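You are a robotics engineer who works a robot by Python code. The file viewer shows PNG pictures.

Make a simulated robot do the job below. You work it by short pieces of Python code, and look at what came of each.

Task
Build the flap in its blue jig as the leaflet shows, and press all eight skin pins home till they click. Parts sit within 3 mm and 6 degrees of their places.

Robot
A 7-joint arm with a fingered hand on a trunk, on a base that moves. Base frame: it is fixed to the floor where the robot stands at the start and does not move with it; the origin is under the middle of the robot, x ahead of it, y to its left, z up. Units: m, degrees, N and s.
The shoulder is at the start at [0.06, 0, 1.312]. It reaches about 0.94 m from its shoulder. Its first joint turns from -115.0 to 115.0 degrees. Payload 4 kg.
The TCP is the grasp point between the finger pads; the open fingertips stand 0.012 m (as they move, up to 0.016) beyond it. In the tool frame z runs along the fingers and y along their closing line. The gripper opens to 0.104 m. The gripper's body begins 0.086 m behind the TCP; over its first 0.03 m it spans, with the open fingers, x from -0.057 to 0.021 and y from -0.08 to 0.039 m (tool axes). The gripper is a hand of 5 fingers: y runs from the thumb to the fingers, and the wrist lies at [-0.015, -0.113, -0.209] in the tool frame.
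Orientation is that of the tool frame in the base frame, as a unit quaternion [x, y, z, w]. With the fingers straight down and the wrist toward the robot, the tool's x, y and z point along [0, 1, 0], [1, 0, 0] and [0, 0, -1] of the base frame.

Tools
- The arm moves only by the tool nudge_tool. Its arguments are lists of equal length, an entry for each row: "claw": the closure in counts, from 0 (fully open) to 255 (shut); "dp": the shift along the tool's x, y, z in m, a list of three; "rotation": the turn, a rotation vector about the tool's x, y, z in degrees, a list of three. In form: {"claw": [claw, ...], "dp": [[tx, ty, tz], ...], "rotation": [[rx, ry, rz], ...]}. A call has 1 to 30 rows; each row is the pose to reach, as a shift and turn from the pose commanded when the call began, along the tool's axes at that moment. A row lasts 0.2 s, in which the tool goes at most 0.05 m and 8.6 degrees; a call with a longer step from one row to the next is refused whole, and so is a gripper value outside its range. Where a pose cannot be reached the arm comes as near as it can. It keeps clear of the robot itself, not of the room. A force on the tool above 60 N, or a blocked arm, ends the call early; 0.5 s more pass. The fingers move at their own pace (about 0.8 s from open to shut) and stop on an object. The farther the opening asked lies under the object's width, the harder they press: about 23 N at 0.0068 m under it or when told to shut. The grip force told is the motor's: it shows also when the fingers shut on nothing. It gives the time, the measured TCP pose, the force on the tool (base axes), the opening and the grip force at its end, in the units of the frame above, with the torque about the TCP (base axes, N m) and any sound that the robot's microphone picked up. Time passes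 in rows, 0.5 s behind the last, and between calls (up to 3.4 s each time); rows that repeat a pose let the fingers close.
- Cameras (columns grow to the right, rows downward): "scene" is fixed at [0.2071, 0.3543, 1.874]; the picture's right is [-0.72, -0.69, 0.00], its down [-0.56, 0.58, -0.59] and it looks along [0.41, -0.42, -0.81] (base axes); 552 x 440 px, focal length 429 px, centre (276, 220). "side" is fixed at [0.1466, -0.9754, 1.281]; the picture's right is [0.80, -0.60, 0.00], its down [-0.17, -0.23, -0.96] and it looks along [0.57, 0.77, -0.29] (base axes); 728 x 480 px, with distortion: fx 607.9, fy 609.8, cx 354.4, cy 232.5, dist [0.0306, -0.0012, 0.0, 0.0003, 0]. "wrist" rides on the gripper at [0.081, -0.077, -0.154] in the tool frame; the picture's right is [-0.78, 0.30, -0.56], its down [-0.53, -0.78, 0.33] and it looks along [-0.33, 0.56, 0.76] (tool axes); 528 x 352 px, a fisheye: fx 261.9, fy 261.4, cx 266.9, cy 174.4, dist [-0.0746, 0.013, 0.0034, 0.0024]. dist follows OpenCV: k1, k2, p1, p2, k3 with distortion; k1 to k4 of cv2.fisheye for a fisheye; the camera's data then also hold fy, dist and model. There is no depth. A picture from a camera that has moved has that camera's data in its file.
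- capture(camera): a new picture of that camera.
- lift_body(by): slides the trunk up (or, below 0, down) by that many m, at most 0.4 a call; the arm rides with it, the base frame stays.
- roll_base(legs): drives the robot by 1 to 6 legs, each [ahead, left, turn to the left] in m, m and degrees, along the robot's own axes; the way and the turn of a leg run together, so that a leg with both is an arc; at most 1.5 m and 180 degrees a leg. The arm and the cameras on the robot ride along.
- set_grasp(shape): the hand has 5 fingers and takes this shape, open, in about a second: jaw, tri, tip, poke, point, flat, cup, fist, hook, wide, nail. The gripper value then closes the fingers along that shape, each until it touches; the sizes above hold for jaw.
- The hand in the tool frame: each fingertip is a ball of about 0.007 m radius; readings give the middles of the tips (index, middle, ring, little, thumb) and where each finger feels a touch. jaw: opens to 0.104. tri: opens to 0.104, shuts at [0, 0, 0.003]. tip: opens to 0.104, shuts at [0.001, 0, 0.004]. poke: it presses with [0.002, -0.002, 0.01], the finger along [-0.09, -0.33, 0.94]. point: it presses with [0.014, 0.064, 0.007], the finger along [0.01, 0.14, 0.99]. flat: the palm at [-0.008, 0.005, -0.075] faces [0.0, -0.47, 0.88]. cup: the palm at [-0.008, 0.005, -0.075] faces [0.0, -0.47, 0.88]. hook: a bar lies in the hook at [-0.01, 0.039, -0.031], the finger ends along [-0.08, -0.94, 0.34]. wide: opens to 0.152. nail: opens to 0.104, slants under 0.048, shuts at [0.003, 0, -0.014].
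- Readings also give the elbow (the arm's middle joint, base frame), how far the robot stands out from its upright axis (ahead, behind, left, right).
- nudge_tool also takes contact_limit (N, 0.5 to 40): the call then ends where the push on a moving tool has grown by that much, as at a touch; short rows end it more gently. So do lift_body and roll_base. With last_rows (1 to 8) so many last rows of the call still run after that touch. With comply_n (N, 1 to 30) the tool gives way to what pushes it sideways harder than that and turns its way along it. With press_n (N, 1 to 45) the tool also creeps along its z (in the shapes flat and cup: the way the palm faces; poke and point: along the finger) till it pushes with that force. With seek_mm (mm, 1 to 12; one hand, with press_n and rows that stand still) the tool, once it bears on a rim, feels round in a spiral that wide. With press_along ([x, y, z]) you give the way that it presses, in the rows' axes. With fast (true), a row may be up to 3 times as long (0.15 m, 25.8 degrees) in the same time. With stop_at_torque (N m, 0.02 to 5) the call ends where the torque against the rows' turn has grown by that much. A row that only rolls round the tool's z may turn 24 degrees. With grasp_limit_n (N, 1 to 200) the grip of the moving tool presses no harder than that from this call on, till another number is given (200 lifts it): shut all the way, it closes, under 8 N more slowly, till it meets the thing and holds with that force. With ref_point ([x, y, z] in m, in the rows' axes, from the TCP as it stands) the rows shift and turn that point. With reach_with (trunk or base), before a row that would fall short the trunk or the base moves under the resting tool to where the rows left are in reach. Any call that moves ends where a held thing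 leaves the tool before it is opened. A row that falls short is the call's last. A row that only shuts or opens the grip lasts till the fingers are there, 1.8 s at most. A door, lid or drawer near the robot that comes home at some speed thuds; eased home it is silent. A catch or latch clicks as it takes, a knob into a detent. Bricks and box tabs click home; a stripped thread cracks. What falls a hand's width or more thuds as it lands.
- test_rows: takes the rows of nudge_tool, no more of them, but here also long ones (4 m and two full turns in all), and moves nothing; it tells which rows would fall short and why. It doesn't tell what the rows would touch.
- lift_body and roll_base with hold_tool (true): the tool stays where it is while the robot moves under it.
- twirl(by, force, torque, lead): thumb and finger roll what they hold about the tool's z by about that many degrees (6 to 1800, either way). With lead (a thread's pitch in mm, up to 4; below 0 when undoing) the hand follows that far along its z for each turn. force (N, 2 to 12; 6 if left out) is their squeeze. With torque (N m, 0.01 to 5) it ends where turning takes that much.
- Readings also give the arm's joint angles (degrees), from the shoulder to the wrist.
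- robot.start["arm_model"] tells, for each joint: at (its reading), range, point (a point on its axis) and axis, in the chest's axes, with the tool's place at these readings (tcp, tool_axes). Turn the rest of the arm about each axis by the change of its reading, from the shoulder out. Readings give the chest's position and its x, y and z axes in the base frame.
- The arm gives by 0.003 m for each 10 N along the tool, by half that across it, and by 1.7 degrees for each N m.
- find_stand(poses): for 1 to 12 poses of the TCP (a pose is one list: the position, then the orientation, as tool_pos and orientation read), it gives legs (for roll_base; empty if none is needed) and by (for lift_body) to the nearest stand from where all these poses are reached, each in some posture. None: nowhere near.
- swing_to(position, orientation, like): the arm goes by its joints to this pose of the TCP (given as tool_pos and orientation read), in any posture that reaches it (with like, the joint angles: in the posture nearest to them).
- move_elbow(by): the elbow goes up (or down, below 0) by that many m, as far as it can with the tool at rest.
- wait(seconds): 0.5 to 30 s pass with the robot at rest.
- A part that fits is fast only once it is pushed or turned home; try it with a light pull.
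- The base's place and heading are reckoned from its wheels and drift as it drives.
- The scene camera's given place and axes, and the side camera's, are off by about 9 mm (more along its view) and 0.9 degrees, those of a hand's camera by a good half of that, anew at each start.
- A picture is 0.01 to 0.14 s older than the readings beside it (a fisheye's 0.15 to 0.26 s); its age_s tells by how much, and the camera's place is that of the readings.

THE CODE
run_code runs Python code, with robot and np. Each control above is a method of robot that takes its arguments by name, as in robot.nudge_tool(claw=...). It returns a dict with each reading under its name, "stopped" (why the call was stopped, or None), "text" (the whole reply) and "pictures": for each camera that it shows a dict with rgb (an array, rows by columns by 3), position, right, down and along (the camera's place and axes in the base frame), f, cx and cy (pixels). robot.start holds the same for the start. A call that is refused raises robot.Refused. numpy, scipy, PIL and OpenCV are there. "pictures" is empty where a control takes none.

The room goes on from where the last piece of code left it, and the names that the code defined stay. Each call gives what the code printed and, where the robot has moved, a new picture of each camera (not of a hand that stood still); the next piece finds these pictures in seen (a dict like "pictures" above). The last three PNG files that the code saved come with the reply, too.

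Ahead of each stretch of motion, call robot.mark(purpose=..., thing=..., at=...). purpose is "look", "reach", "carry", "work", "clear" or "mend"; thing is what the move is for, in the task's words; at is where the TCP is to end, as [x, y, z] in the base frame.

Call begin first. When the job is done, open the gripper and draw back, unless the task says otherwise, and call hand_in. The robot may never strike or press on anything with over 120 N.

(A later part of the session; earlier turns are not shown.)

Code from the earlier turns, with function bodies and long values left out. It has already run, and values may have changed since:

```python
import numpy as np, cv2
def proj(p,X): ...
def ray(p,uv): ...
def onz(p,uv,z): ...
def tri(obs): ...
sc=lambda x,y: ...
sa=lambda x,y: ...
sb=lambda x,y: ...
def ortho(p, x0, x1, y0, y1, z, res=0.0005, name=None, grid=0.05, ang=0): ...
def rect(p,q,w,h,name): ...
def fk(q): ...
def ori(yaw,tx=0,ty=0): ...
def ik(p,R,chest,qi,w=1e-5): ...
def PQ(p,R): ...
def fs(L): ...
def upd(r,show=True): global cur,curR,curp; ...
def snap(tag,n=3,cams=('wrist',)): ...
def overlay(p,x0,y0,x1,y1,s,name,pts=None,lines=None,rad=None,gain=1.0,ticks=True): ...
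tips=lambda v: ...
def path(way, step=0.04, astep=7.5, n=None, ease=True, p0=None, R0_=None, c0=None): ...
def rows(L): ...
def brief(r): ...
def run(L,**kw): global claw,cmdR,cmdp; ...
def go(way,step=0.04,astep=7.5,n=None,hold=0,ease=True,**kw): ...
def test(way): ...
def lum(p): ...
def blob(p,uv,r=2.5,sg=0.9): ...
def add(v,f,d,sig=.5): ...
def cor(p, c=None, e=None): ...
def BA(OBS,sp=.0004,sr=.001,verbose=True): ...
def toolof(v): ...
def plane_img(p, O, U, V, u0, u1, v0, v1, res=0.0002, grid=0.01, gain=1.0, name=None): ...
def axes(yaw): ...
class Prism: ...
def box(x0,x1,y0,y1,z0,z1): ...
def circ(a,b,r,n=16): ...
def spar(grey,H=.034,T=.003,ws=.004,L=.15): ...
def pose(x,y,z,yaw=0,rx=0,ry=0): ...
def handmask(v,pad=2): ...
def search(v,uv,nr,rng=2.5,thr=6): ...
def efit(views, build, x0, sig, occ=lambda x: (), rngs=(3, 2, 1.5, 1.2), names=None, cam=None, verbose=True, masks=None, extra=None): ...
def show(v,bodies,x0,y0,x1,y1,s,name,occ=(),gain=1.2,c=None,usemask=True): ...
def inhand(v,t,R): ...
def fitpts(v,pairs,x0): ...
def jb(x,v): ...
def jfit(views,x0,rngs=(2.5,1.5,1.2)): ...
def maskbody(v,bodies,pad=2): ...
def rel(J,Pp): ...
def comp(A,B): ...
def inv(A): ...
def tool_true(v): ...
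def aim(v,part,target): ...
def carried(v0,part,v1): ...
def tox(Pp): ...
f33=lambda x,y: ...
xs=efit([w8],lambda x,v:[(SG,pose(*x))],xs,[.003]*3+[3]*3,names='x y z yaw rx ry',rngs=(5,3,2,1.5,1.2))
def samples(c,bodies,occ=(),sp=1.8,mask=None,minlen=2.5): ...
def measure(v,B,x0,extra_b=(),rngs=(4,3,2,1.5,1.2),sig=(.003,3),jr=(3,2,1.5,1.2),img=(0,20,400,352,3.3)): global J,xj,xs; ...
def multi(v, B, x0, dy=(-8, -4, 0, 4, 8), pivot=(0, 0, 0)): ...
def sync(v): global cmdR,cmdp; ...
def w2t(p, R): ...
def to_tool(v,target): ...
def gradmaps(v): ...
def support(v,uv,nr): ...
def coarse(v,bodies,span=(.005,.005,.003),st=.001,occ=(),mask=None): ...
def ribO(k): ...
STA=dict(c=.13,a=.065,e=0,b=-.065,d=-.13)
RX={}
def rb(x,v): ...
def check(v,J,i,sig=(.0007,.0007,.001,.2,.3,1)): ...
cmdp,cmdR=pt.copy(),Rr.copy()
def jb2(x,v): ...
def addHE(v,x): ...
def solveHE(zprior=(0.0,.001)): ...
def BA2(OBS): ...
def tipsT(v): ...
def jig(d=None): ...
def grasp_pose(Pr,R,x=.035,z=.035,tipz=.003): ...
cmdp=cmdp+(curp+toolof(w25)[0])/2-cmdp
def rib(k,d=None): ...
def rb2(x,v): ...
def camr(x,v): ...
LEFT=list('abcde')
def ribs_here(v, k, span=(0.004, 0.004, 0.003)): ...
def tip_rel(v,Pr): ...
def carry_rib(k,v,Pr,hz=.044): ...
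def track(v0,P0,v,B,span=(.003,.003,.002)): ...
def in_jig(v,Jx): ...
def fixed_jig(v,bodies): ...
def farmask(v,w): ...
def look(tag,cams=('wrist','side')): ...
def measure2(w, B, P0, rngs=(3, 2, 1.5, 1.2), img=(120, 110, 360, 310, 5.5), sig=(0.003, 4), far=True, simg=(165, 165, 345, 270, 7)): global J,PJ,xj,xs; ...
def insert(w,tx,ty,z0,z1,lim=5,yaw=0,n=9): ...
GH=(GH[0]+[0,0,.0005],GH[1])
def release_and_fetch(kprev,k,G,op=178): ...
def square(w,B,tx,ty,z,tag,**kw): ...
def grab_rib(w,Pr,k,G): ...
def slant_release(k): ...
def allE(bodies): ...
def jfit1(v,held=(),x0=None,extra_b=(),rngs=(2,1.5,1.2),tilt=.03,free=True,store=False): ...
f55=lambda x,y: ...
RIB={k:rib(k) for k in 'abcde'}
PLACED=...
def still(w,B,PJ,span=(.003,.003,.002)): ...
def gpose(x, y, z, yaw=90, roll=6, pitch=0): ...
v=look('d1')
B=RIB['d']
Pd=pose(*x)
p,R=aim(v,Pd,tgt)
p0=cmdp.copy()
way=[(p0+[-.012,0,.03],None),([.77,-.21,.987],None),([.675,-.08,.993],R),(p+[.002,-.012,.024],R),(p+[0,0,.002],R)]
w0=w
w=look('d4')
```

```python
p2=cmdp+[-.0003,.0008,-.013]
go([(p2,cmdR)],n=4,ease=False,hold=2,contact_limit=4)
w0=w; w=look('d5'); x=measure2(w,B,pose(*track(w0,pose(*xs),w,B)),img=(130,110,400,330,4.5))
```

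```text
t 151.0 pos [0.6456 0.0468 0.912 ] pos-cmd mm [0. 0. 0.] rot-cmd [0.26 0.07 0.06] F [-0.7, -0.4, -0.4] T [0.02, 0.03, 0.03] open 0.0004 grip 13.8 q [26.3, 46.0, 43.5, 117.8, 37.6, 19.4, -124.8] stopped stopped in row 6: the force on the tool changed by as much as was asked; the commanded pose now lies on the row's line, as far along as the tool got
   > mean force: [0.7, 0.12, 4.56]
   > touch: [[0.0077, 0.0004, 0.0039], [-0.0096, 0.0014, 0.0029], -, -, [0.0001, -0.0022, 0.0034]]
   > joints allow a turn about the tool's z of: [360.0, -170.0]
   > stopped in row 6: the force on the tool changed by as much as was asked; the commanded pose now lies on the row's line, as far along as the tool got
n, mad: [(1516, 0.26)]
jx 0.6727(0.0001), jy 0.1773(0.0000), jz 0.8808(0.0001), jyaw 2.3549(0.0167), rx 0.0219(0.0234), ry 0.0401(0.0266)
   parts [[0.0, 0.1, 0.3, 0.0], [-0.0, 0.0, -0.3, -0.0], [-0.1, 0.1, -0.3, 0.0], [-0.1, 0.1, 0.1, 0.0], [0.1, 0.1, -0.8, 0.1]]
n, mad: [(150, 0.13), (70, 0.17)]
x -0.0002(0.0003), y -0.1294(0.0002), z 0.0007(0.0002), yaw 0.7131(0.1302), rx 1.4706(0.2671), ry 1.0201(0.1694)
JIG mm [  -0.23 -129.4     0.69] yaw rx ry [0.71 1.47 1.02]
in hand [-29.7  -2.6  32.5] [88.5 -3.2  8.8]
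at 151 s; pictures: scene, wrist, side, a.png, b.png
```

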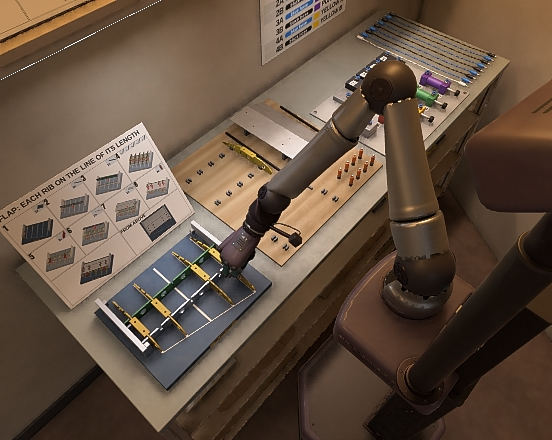

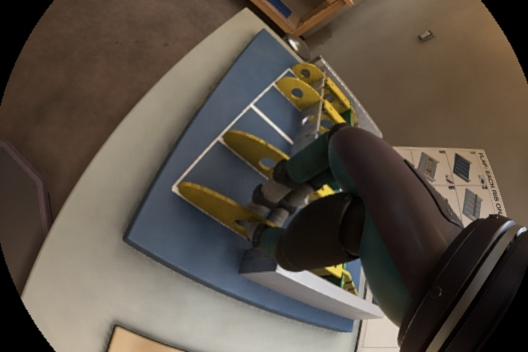

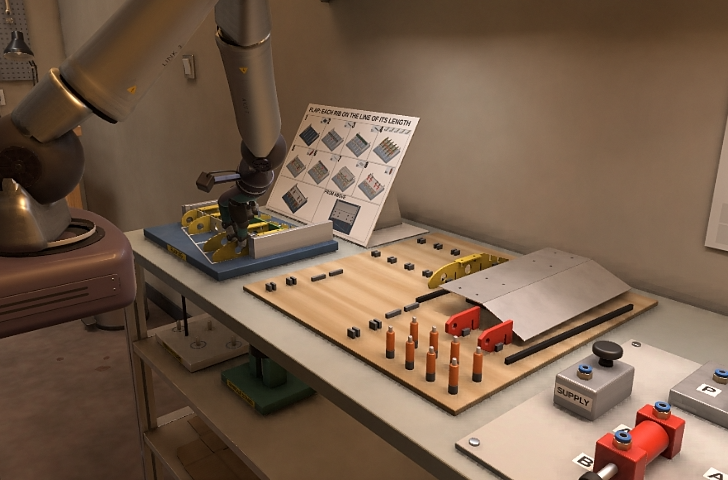

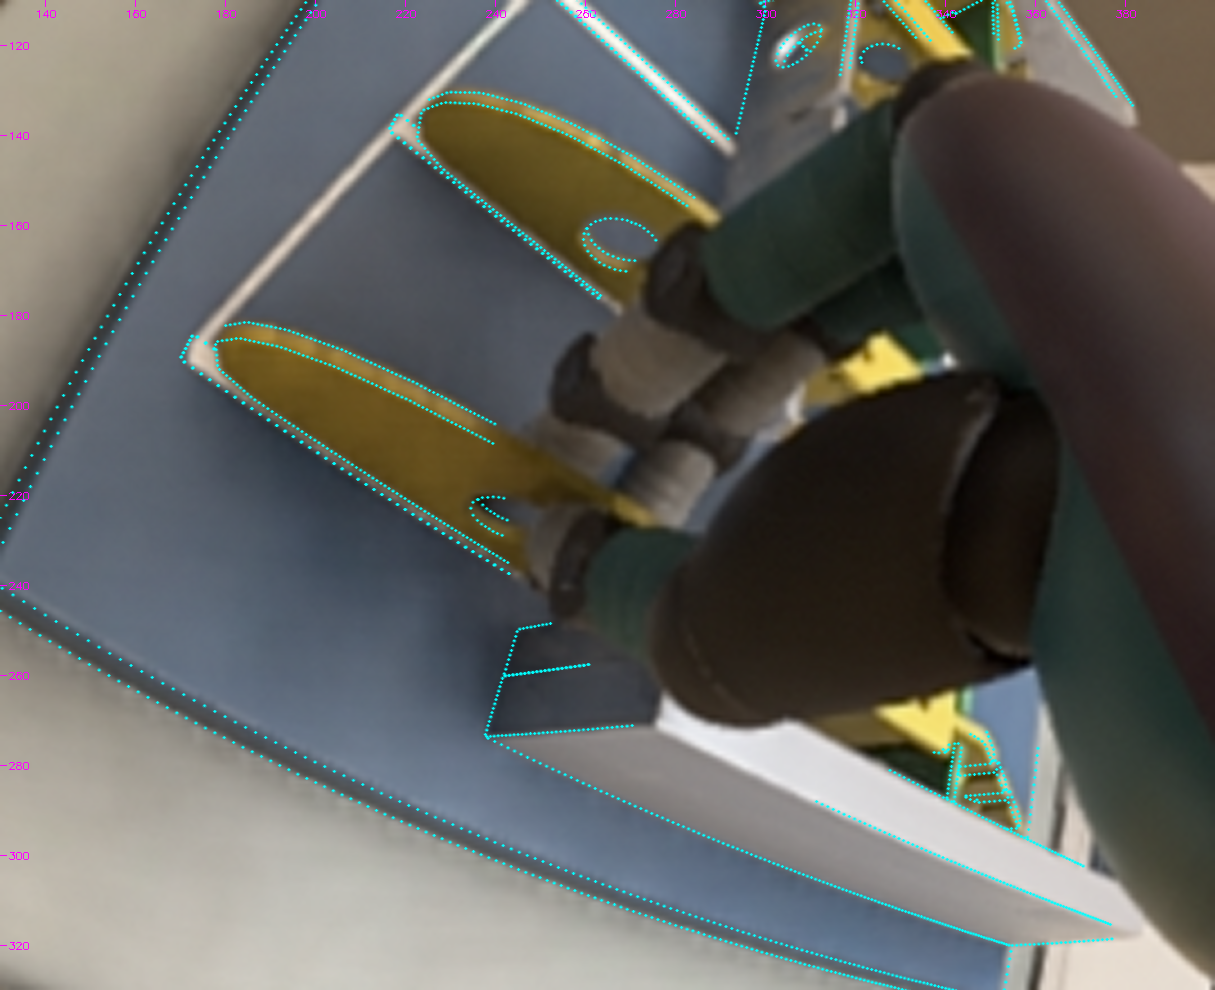

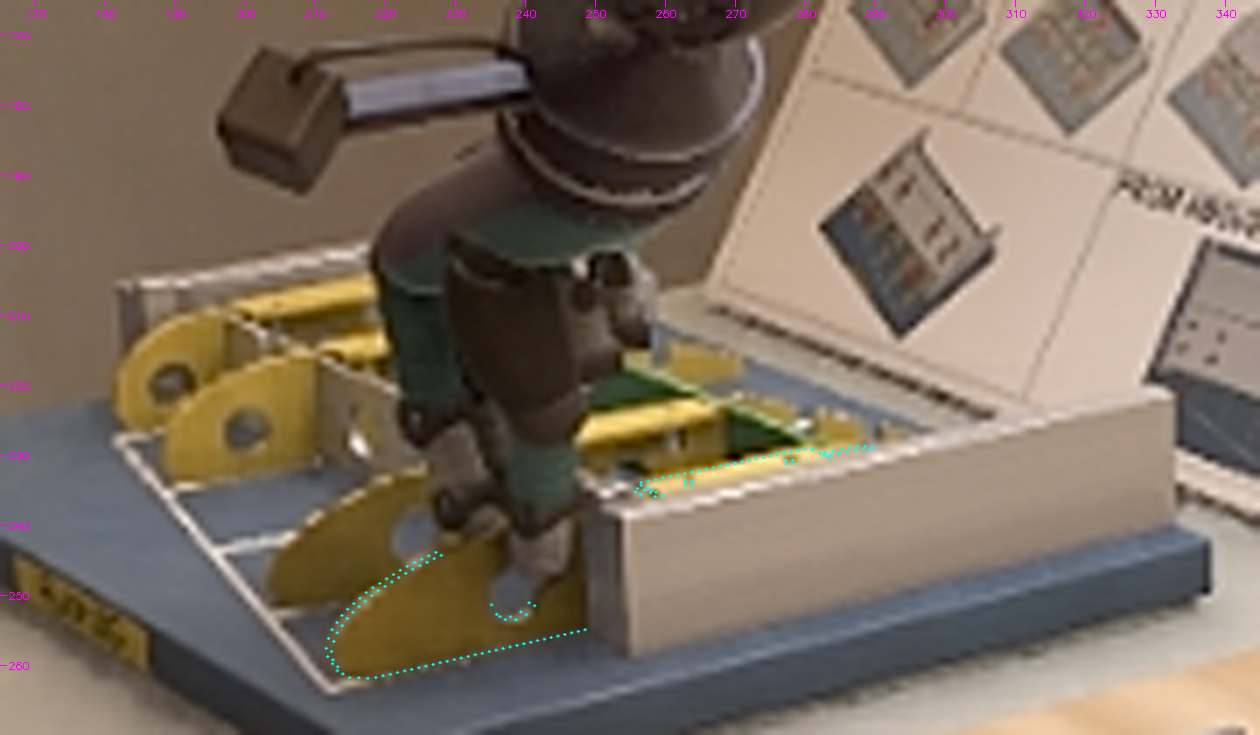

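```python
PLACED.append((RIB['d'],pose(0,-.13,0)))
def let_go(thing,op=195,up=.04,pre=215):
    robot.mark(purpose='clear',thing=thing,at=[float(a) for a in cmdp+[0,0,up]])
    p0=cmdp.copy()
    L=[(p0+[0,0,.001],cmdR,pre),(p0+[0,0,.001],cmdR,op),(p0+[0,0,.003],cmdR,op)]
    L+=path([(p0+[0,0,up],None,op)],p0=L[-1][0],c0=op,step=.014,ease=False)
    return run(L)
let_go('rib for line 5',op=198,up=.04)
p,R=comp(pose(*RX['e']),GH)
robot.mark(purpose='reach',thing='rib for line 3',at=[float(a) for a in p])
way=[(cmdp+[.02,-.03,.025],None,198),([.82,-.17,.975],R,198),(p+[-.015,.005,.05],R,198),(p+[0,0,.033],R,198)]
go(way,hold=3)
we=snap('e0'); Pr,bs=ribs_here(we,'e'); tip_rel(we,Pr)
show(we,bs,60,60,460,340,3,'a.png')
```

```text
t 153.3 pos [0.646  0.0491 0.9529] pos-cmd mm [0.4 2.3 0.9] rot-cmd [ 0.27 -0.04 -0.06] F [0.0, 1.1, 0.2] T [-0.01, -0.02, -0.02] open 0.0234 grip 0.0 q [26.8, 38.2, 44.5, 118.0, 37.7, 25.0, -119.8] stopped None
   > joints allow a turn about the tool's z of: [360.0, -170.0]
t 157.6 pos [ 0.9395 -0.2737  0.9247] pos-cmd mm [ 0.8  1.4 -1.6] rot-cmd [0.3  0.17 0.07] F [0.0, 0.1, -0.4] T [0.02, -0.01, -0.02] open 0.0234 grip 0.1 q [28.2, 83.1, 27.9, 21.2, 18.5, 86.9, -119.6] stopped None
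   > mean force: [0.07, -0.32, 0.03]
   > joints allow a turn about the tool's z of: [230.0, 0.0]
n, mad: [(304, 0.16)]
shift [ 2.2998 -0.8759 -0.0858  0.048   0.0199] [-0.4225 -0.0518]
tips in part frame mm [[25.8, 21.7, 50.5], [41.4, 21.9, 54.1], [33.0, -15.7, 47.1]]
at 158 s; pictures: scene, wrist, side, a.png
```

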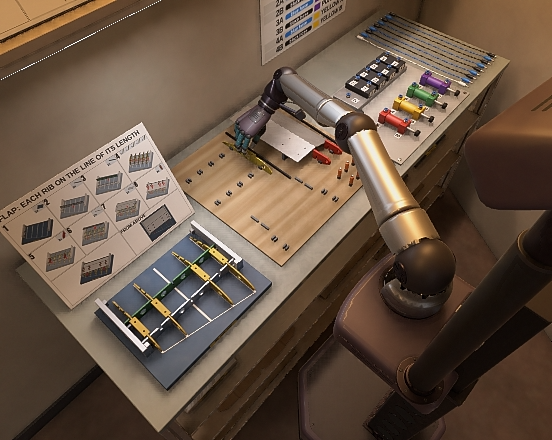

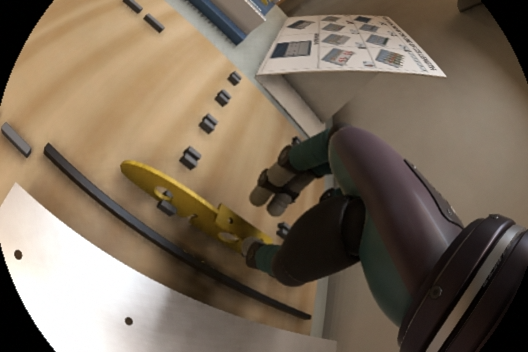

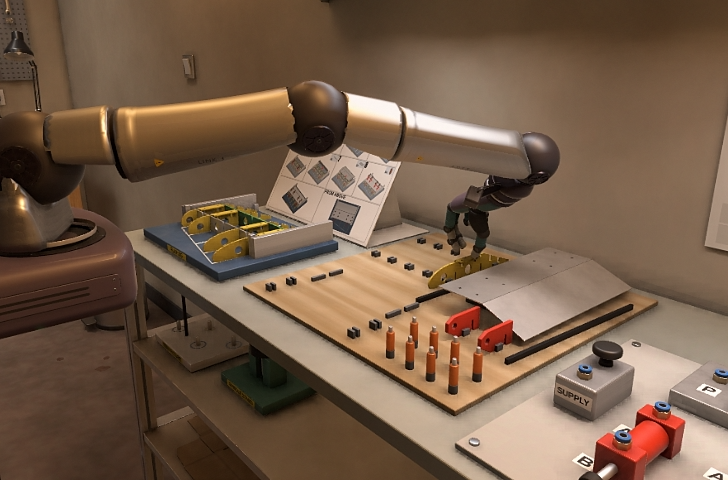

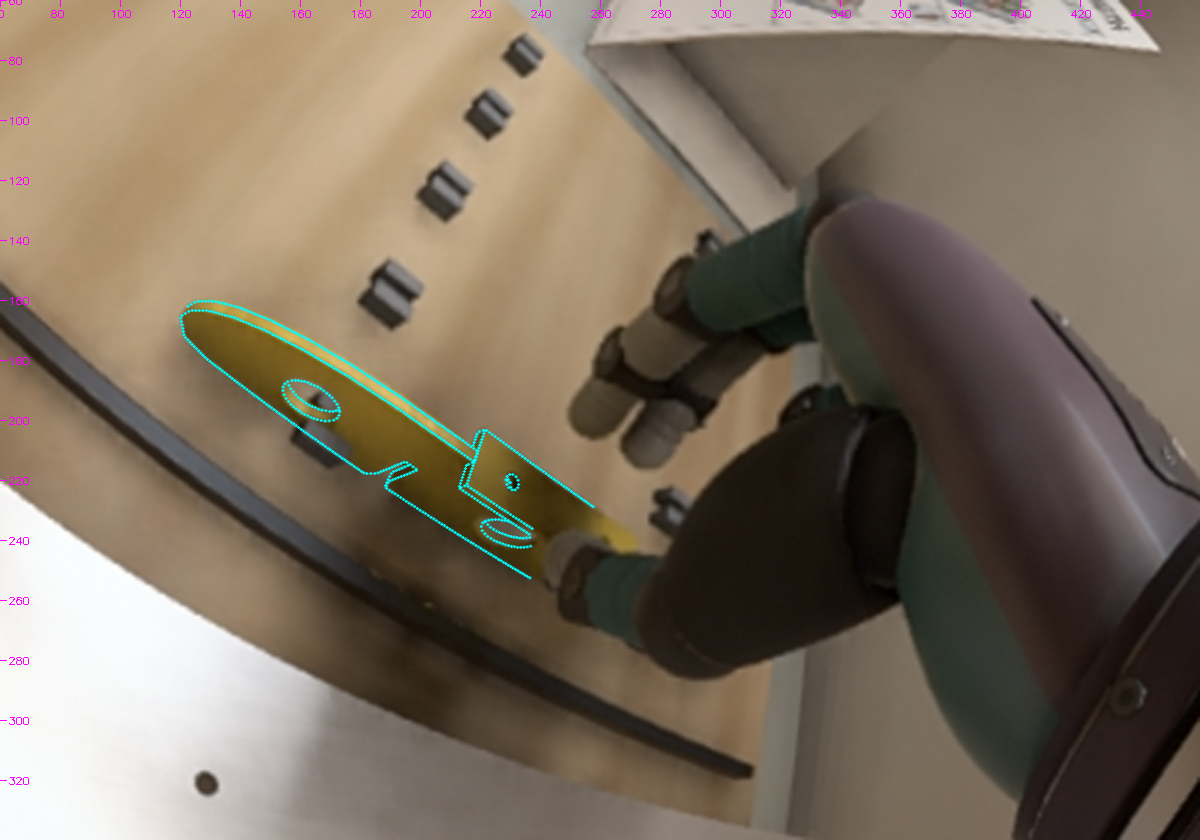

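```python
GH2=(GH[0]+[-.005,0,0],GH[1])
for G in (GH,GH2):
    p,R=to_tool(we,comp(Pr,G)); print(p); test([(p,R,200)])
wr=lambda p,R: np.linalg.norm(p+R@[-.015,-.113,-.209]-np.array([.283,-.145,1.143]))
print(wr(cmdp,cmdR),wr(p,R), cur['chest position'])
```

```text
[ 0.9398 -0.2769  0.8962]
every row is in reach
fingertips at the last pose, as now bent (base frame): [[0.933, -0.257, 0.891], [0.948, -0.256, 0.894], [0.953, -0.291, 0.951], [0.962, -0.293, 0.96], [0.941, -0.294, 0.888]]
[ 0.9348 -0.2771  0.8962]
every row is in reach
fingertips at the last pose, as now bent (base frame): [[0.928, -0.257, 0.891], [0.943, -0.257, 0.895], [0.948, -0.291, 0.951], [0.957, -0.293, 0.96], [0.936, -0.294, 0.888]]
0.6873919414355736 0.6843096433503565 [0.2241, -0.1462, 1.1429]
at 158 s; pictures: scene, wrist, side
```

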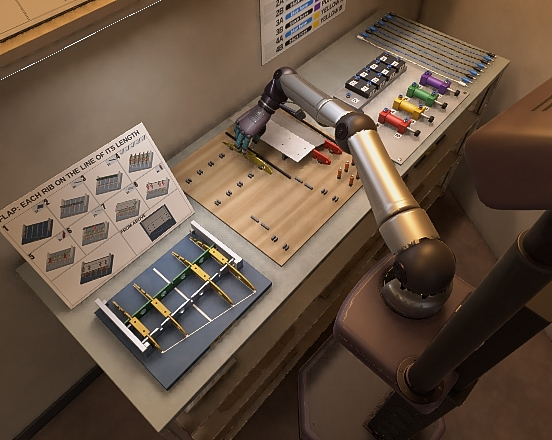

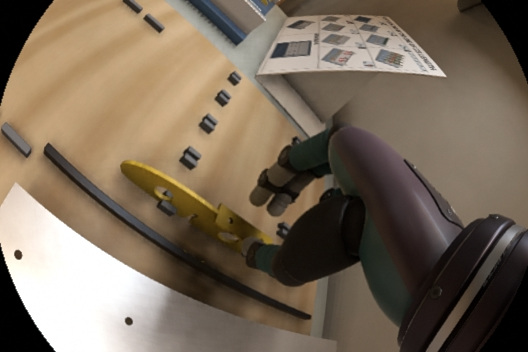

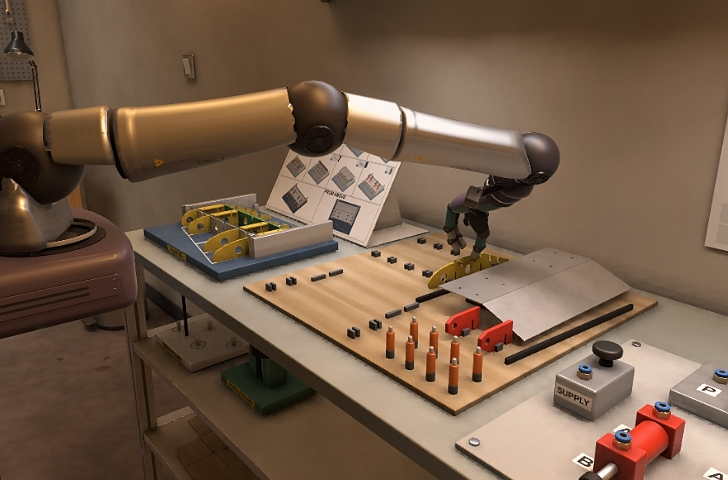

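```python
ve,Pr,bs=grab_rib(we,Pr,'e',GH)
show(ve,bs,100,120,400,340,3.5,'a.png')
```

```text
t 161.8 pos [ 0.94   -0.2759  0.8951] pos-cmd mm [ 0.2  1.  -1.1] rot-cmd [ 0.2  -0.   -0.01] F [1.3, 0.4, -0.5] T [0.0, 0.01, -0.04] open 0.0011 grip 10.1 q [28.3, 85.6, 27.7, 20.9, 18.3, 84.7, -121.3] stopped None
   > mean force: [0.23, 0.41, 0.1]
   > touch: [[0.0099, 0.0068, -0.0112], [-0.0093, 0.0014, 0.0037], -, -, [0.0004, -0.0058, -0.0044]]
   > joints allow a turn about the tool's z of: [230.0, 0.0]
n, mad: [(250, 0.14)]
shift [-0.2587 -0.2772 -0.886  -0.0414  0.1156] [0.3089 3.0251]
tips in part frame mm [[25.5, 6.5, 18.5], [42.0, 6.4, 23.4], [33.8, -8.1, 21.1]]
at 162 s; pictures: scene, wrist, side, a.png
```

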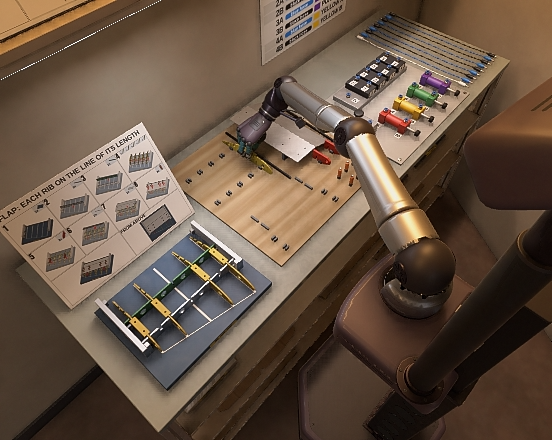

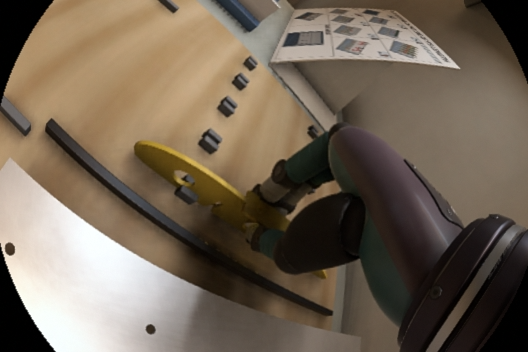

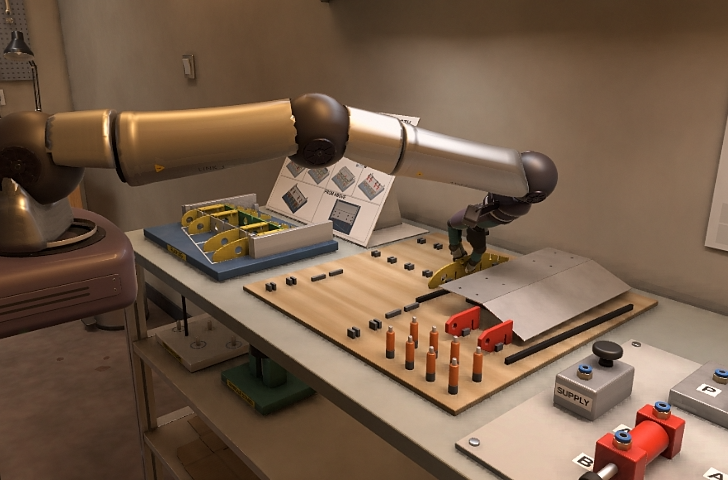

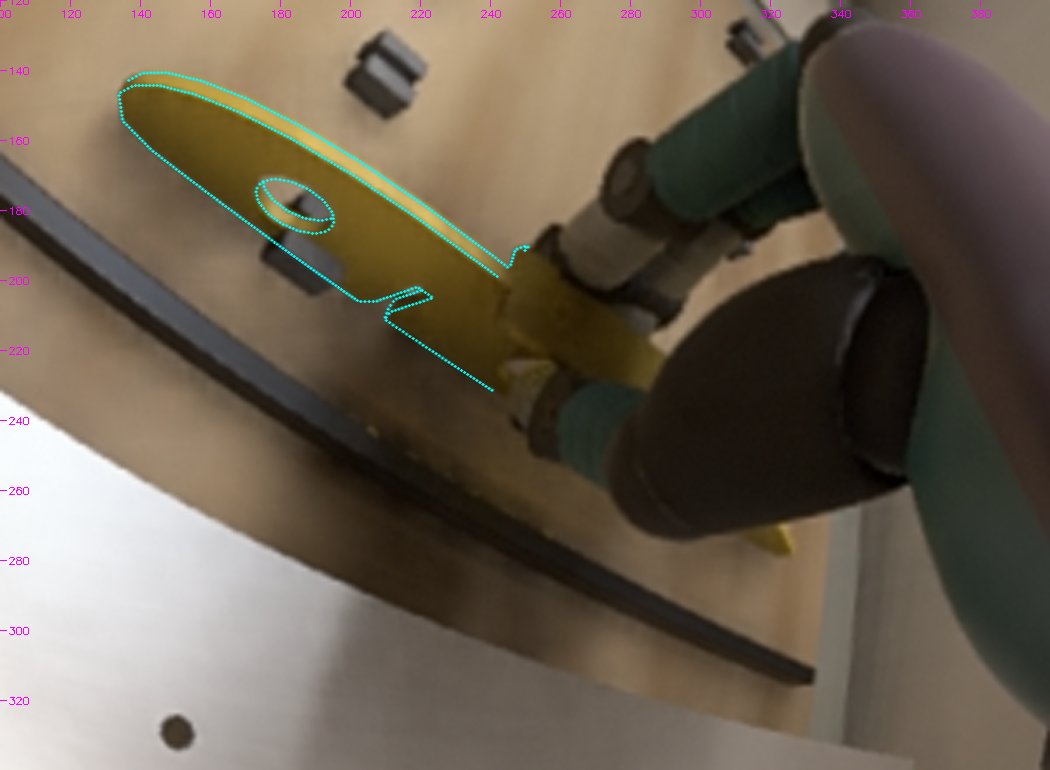

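```python
B=RIB['e']
carry_rib('e',ve,Pr,hz=.046); LEFT.remove('e')
w=look('e1'); x=measure2(w,B,pose(*track(ve,Pr,w,B)),img=(110,100,400,330,4))
```

```text
t 167.4 pos [0.7111 0.1795 0.9548] pos-cmd mm [ 2.4  0.8 -0.2] rot-cmd [0.13 0.14 0.22] F [-0.7, 0.4, -0.4] T [-0.02, -0.01, -0.02] open 0.0012 grip 9.8 q [2.8, 44.9, 38.1, 101.3, 35.4, 16.7, -106.3] stopped None
   > mean force: [0.04, -0.05, -0.67]
   > touch: [[0.009, 0.0068, -0.0111], [-0.01, 0.001, 0.0034], -, -, [-0.0002, -0.0049, -0.0034]]
   > joints allow a turn about the tool's z of: [360.0, -160.0]
n, mad: [(2544, 0.21)]
jx 0.6736(0.0001), jy 0.1762(0.0000), jz 0.8818(0.0001), jyaw 2.3363(0.0146), rx -0.0826(0.0225), ry 0.0431(0.0257)
   parts [[0.5, 0.0, 0.3, 0.1], [0.4, -0.0, 0.5, 0.1], [0.0, -0.1, 0.2, -0.0], [0.2, 0.4, 0.7, 0.1], [0.1, -0.1, 0.1, -0.0], [0.0, -0.3, -0.7, 0.0]]
n, mad: [(257, 0.13), (147, 0.21)]
x 0.0038(0.0001), y -0.0016(0.0001), z 0.0507(0.0002), yaw 2.1313(0.1222), rx -0.3974(0.1517), ry 0.1330(0.1564)
JIG mm [ 3.76 -1.61 50.7 ] yaw rx ry [ 2.13 -0.4   0.13]
in hand [36.4 -6.4 13.7] [84.9 -4.8 12.9]
at 167 s; pictures: scene, wrist, side, a.png, b.png
```

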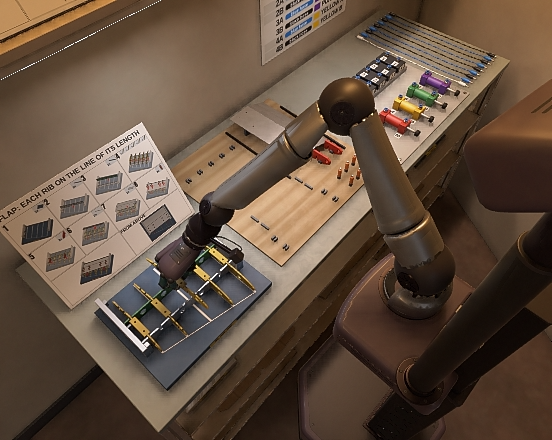

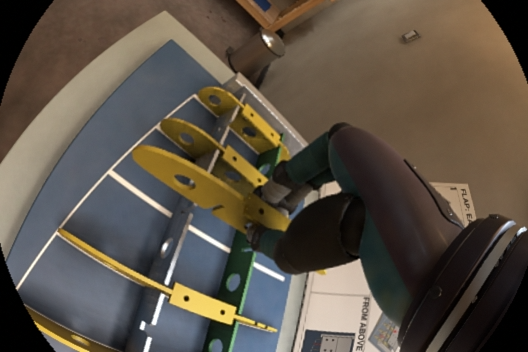

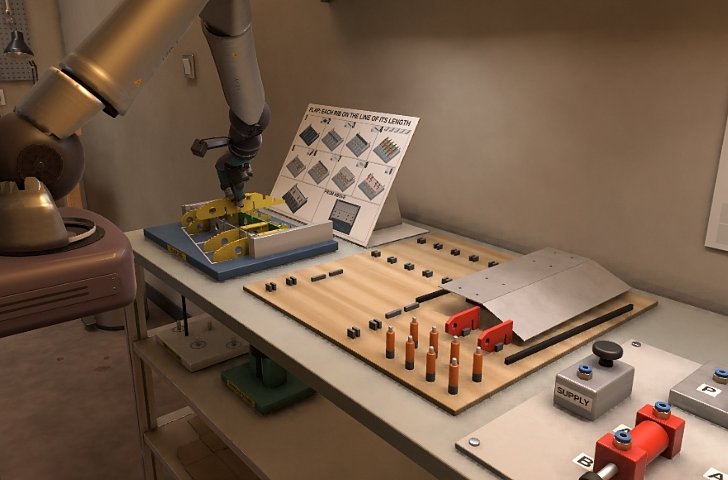

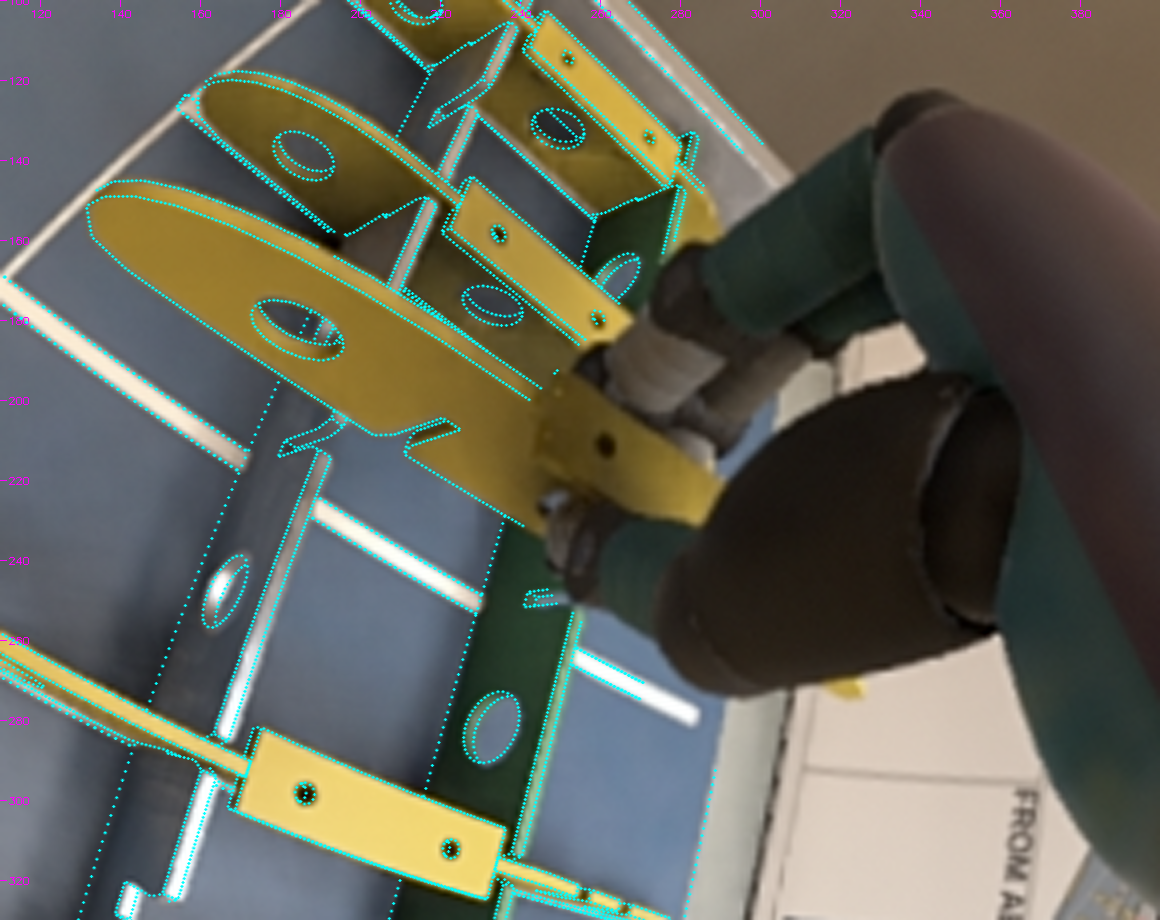

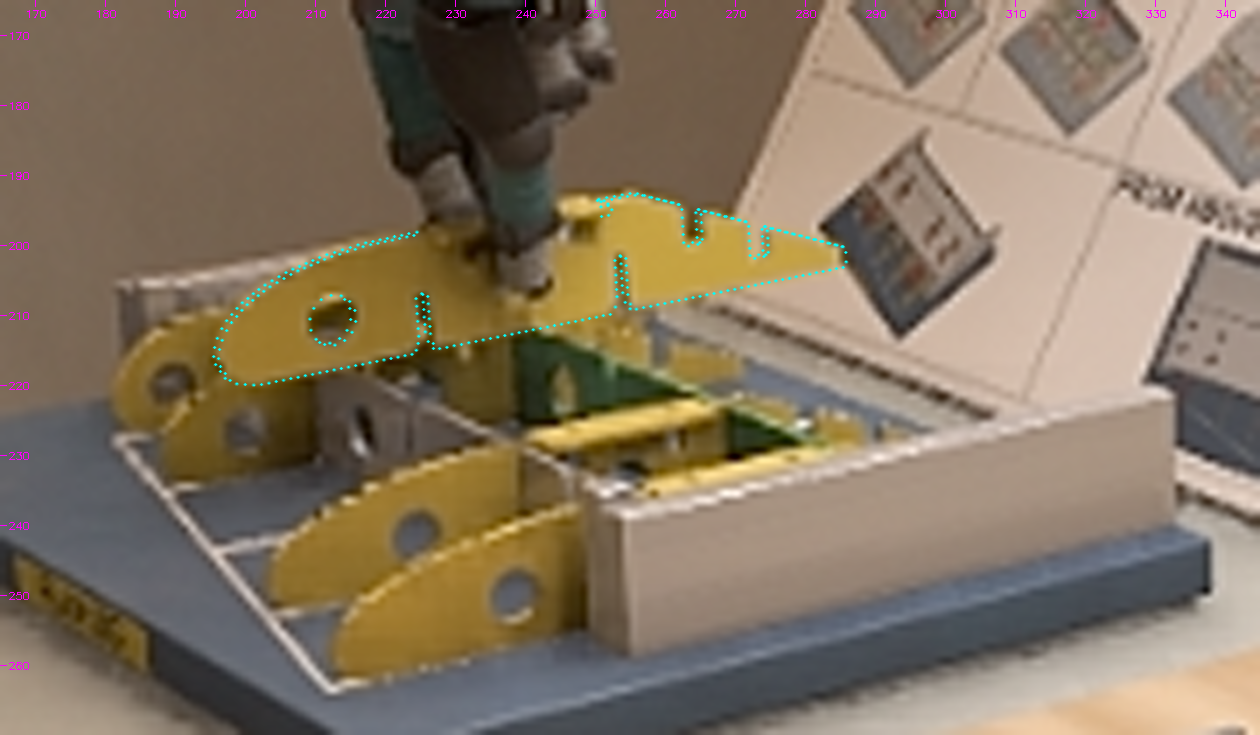

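```python
w,x=square(w,B,0,0,.039,'e2',img=None)
```

```text
t 169.1 pos [0.7051 0.1785 0.9422] pos-cmd mm [ 0.1 -0.2 -1.2] rot-cmd [-0.07  0.    0.4 ] F [-0.1, 0.2, -0.7] T [-0.01, 0.0, -0.03] open 0.0012 grip 9.5 q [4.2, 46.5, 40.1, 103.5, 36.2, 12.2, -107.4] stopped None
   > mean force: [0.01, -0.16, -0.6]
   > touch: [[0.0095, 0.0076, -0.0104], [-0.0098, 0.0004, 0.0029], -, -, [-0.0004, -0.0046, -0.0025]]
   > joints allow a turn about the tool's z of: [360.0, -160.0]
n, mad: [(2438, 0.21)]
jx 0.6725(0.0001), jy 0.1782(0.0000), jz 0.8822(0.0001), jyaw 2.4013(0.0149), rx -0.0931(0.0221), ry 0.0269(0.0254)
   parts [[0.4, 0.0, 0.4, 0.1], [0.4, 0.0, 0.8, 0.1], [-0.0, 0.3, 0.8, 0.0], [0.2, 0.4, 0.7, 0.1], [0.2, -0.1, 0.1, -0.0], [0.0, -0.2, -0.9, 0.0]]
n, mad: [(259, 0.13), (148, 0.21)]
x -0.0015(0.0001), y -0.0031(0.0001), z 0.0390(0.0002), yaw 1.3207(0.1189), rx -0.4648(0.1489), ry 0.1401(0.1542)
JIG mm [-1.52 -3.06 39.  ] yaw rx ry [ 1.32 -0.46  0.14]
in hand [36.3 -7.1 13.3] [83.9 -4.8 13.2]
at 169 s; pictures: scene, wrist, side
```

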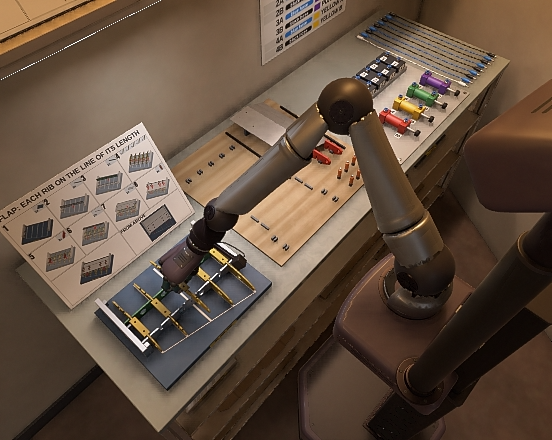

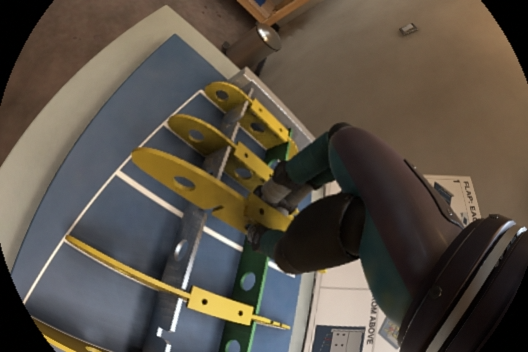

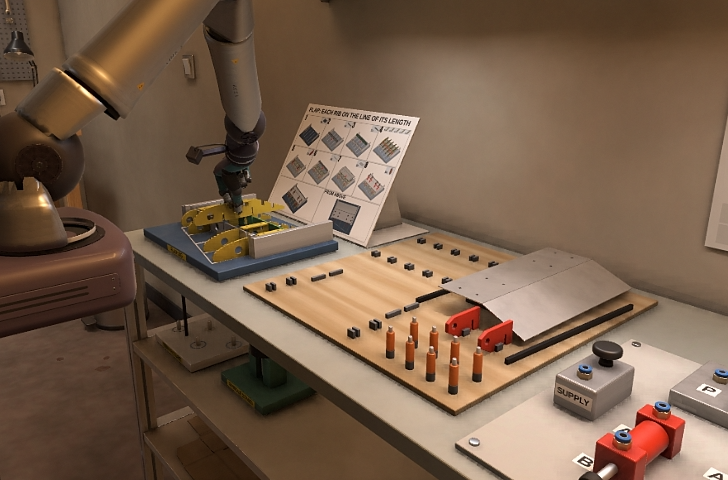

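```python
w,x=square(w,B,0,0,.0355,'e3',img=None)
```

```text
t 170.0 pos [0.7061 0.1813 0.9404] pos-cmd mm [-0.3  0.4  0.5] rot-cmd [0.1  0.17 0.18] F [-0.5, -0.4, -0.3] T [0.01, 0.03, 0.01] open 0.0012 grip 10.2 q [4.8, 47.5, 41.3, 103.8, 36.9, 10.1, -107.5] stopped None
   > mean force: [-0.15, 0.13, -0.5]
   > touch: [[0.0097, 0.0069, -0.0108], [-0.0108, 0.0011, 0.0033], -, -, [0.0002, -0.0055, -0.0034]]
   > joints allow a turn about the tool's z of: [360.0, -160.0]
n, mad: [(2350, 0.27)]
jx 0.6734(0.0001), jy 0.1758(0.0000), jz 0.8821(0.0001), jyaw 2.3159(0.0162), rx -0.0619(0.0229), ry 0.0380(0.0266)
   parts [[-0.1, -0.0, 0.2, 0.1], [-0.1, -0.1, 0.7, 0.0], [-0.3, 0.0, -0.2, -0.0], [-0.2, 0.4, 0.6, 0.0], [-0.1, 0.0, -0.6, -0.0], [0.0, 0.5, -0.0, -0.0]]
n, mad: [(258, 0.13), (151, 0.24)]
x -0.0011(0.0001), y 0.0010(0.0001), z 0.0361(0.0002), yaw -0.4127(0.1237), rx -0.0819(0.1481), ry 0.1041(0.1561)
JIG mm [-1.14  1.   36.13] yaw rx ry [-0.41 -0.08  0.1 ]
in hand [36.1 -6.8 14. ] [84. -5. 13.]
at 170 s; pictures: scene, wrist, side
```

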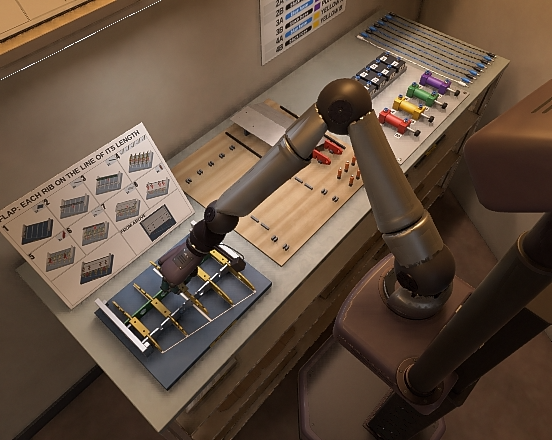

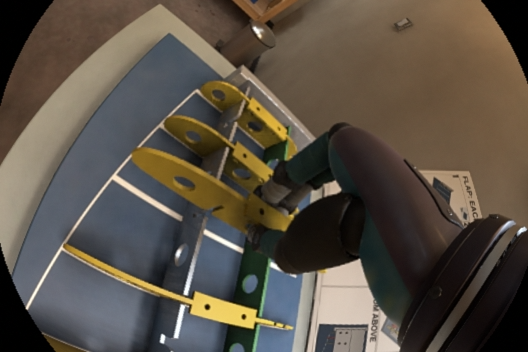

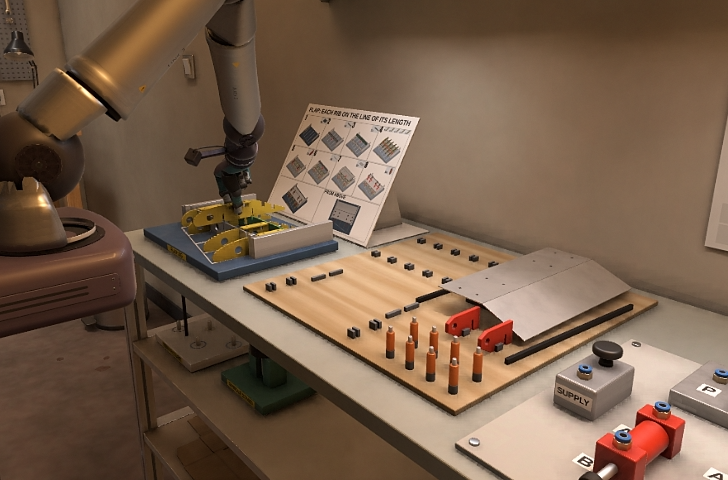

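```python
r=insert(w,0,.0002,.034,-.002,lim=4.5,n=8)
w0=w; w=look('e4'); x=measure2(w,B,pose(*track(w0,pose(*xs),w,B)),img=(110,100,400,330,4),simg=(165,185,345,270,6))
```

```text
t 172.9 pos [0.7072 0.1806 0.9043] pos-cmd mm [0. 0. 0.] rot-cmd [0.07 0.13 0.22] F [-1.9, -0.8, 1.0] T [-0.01, -0.03, -0.02] open 0.0009 grip 10.0 q [6.5, 54.6, 43.4, 103.0, 34.4, 6.1, -110.7] stopped stopped in row 12: the force on the tool changed by as much as was asked; the commanded pose now lies on the row's line, as far along as the tool got
   > mean force: [0.0, -0.78, 3.67]
   > touch: [[0.009, 0.0068, -0.0119], [-0.0097, 0.0009, 0.0031], -, -, [0.0003, -0.0043, -0.0023]]
   > joints allow a turn about the tool's z of: [360.0, -160.0]
   > stopped in row 12: the force on the tool changed by as much as was asked; the commanded pose now lies on the row's line, as far along as the tool got
n, mad: [(2098, 0.25)]
jx 0.6740(0.0000), jy 0.1786(0.0000), jz 0.8818(0.0001), jyaw 2.3448(0.0155), rx -0.0281(0.0215), ry 0.0233(0.0253)
   parts [[0.1, 0.0, 0.7, 0.1], [0.1, 0.1, 1.3, 0.1], [-0.3, 0.4, -0.6, 0.1], [-0.2, 0.2, -0.3, -0.0], [-0.2, 0.2, -0.4, 0.0], [0.0, 0.0, 0.0, 0.0]]
n, mad: [(225, 0.14), (86, 0.42)]
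x -0.0001(0.0002), y -0.0016(0.0002), z 0.0012(0.0004), yaw 0.4635(0.1704), rx -0.8403(0.1821), ry 0.9185(0.2537)
JIG mm [-0.13 -1.62  1.21] yaw rx ry [ 0.46 -0.84  0.92]
in hand [36.2 -8.1 12.5] [83.4 -5.8 14.1]
at 173 s; pictures: scene, wrist, side, a.png, b.png
```

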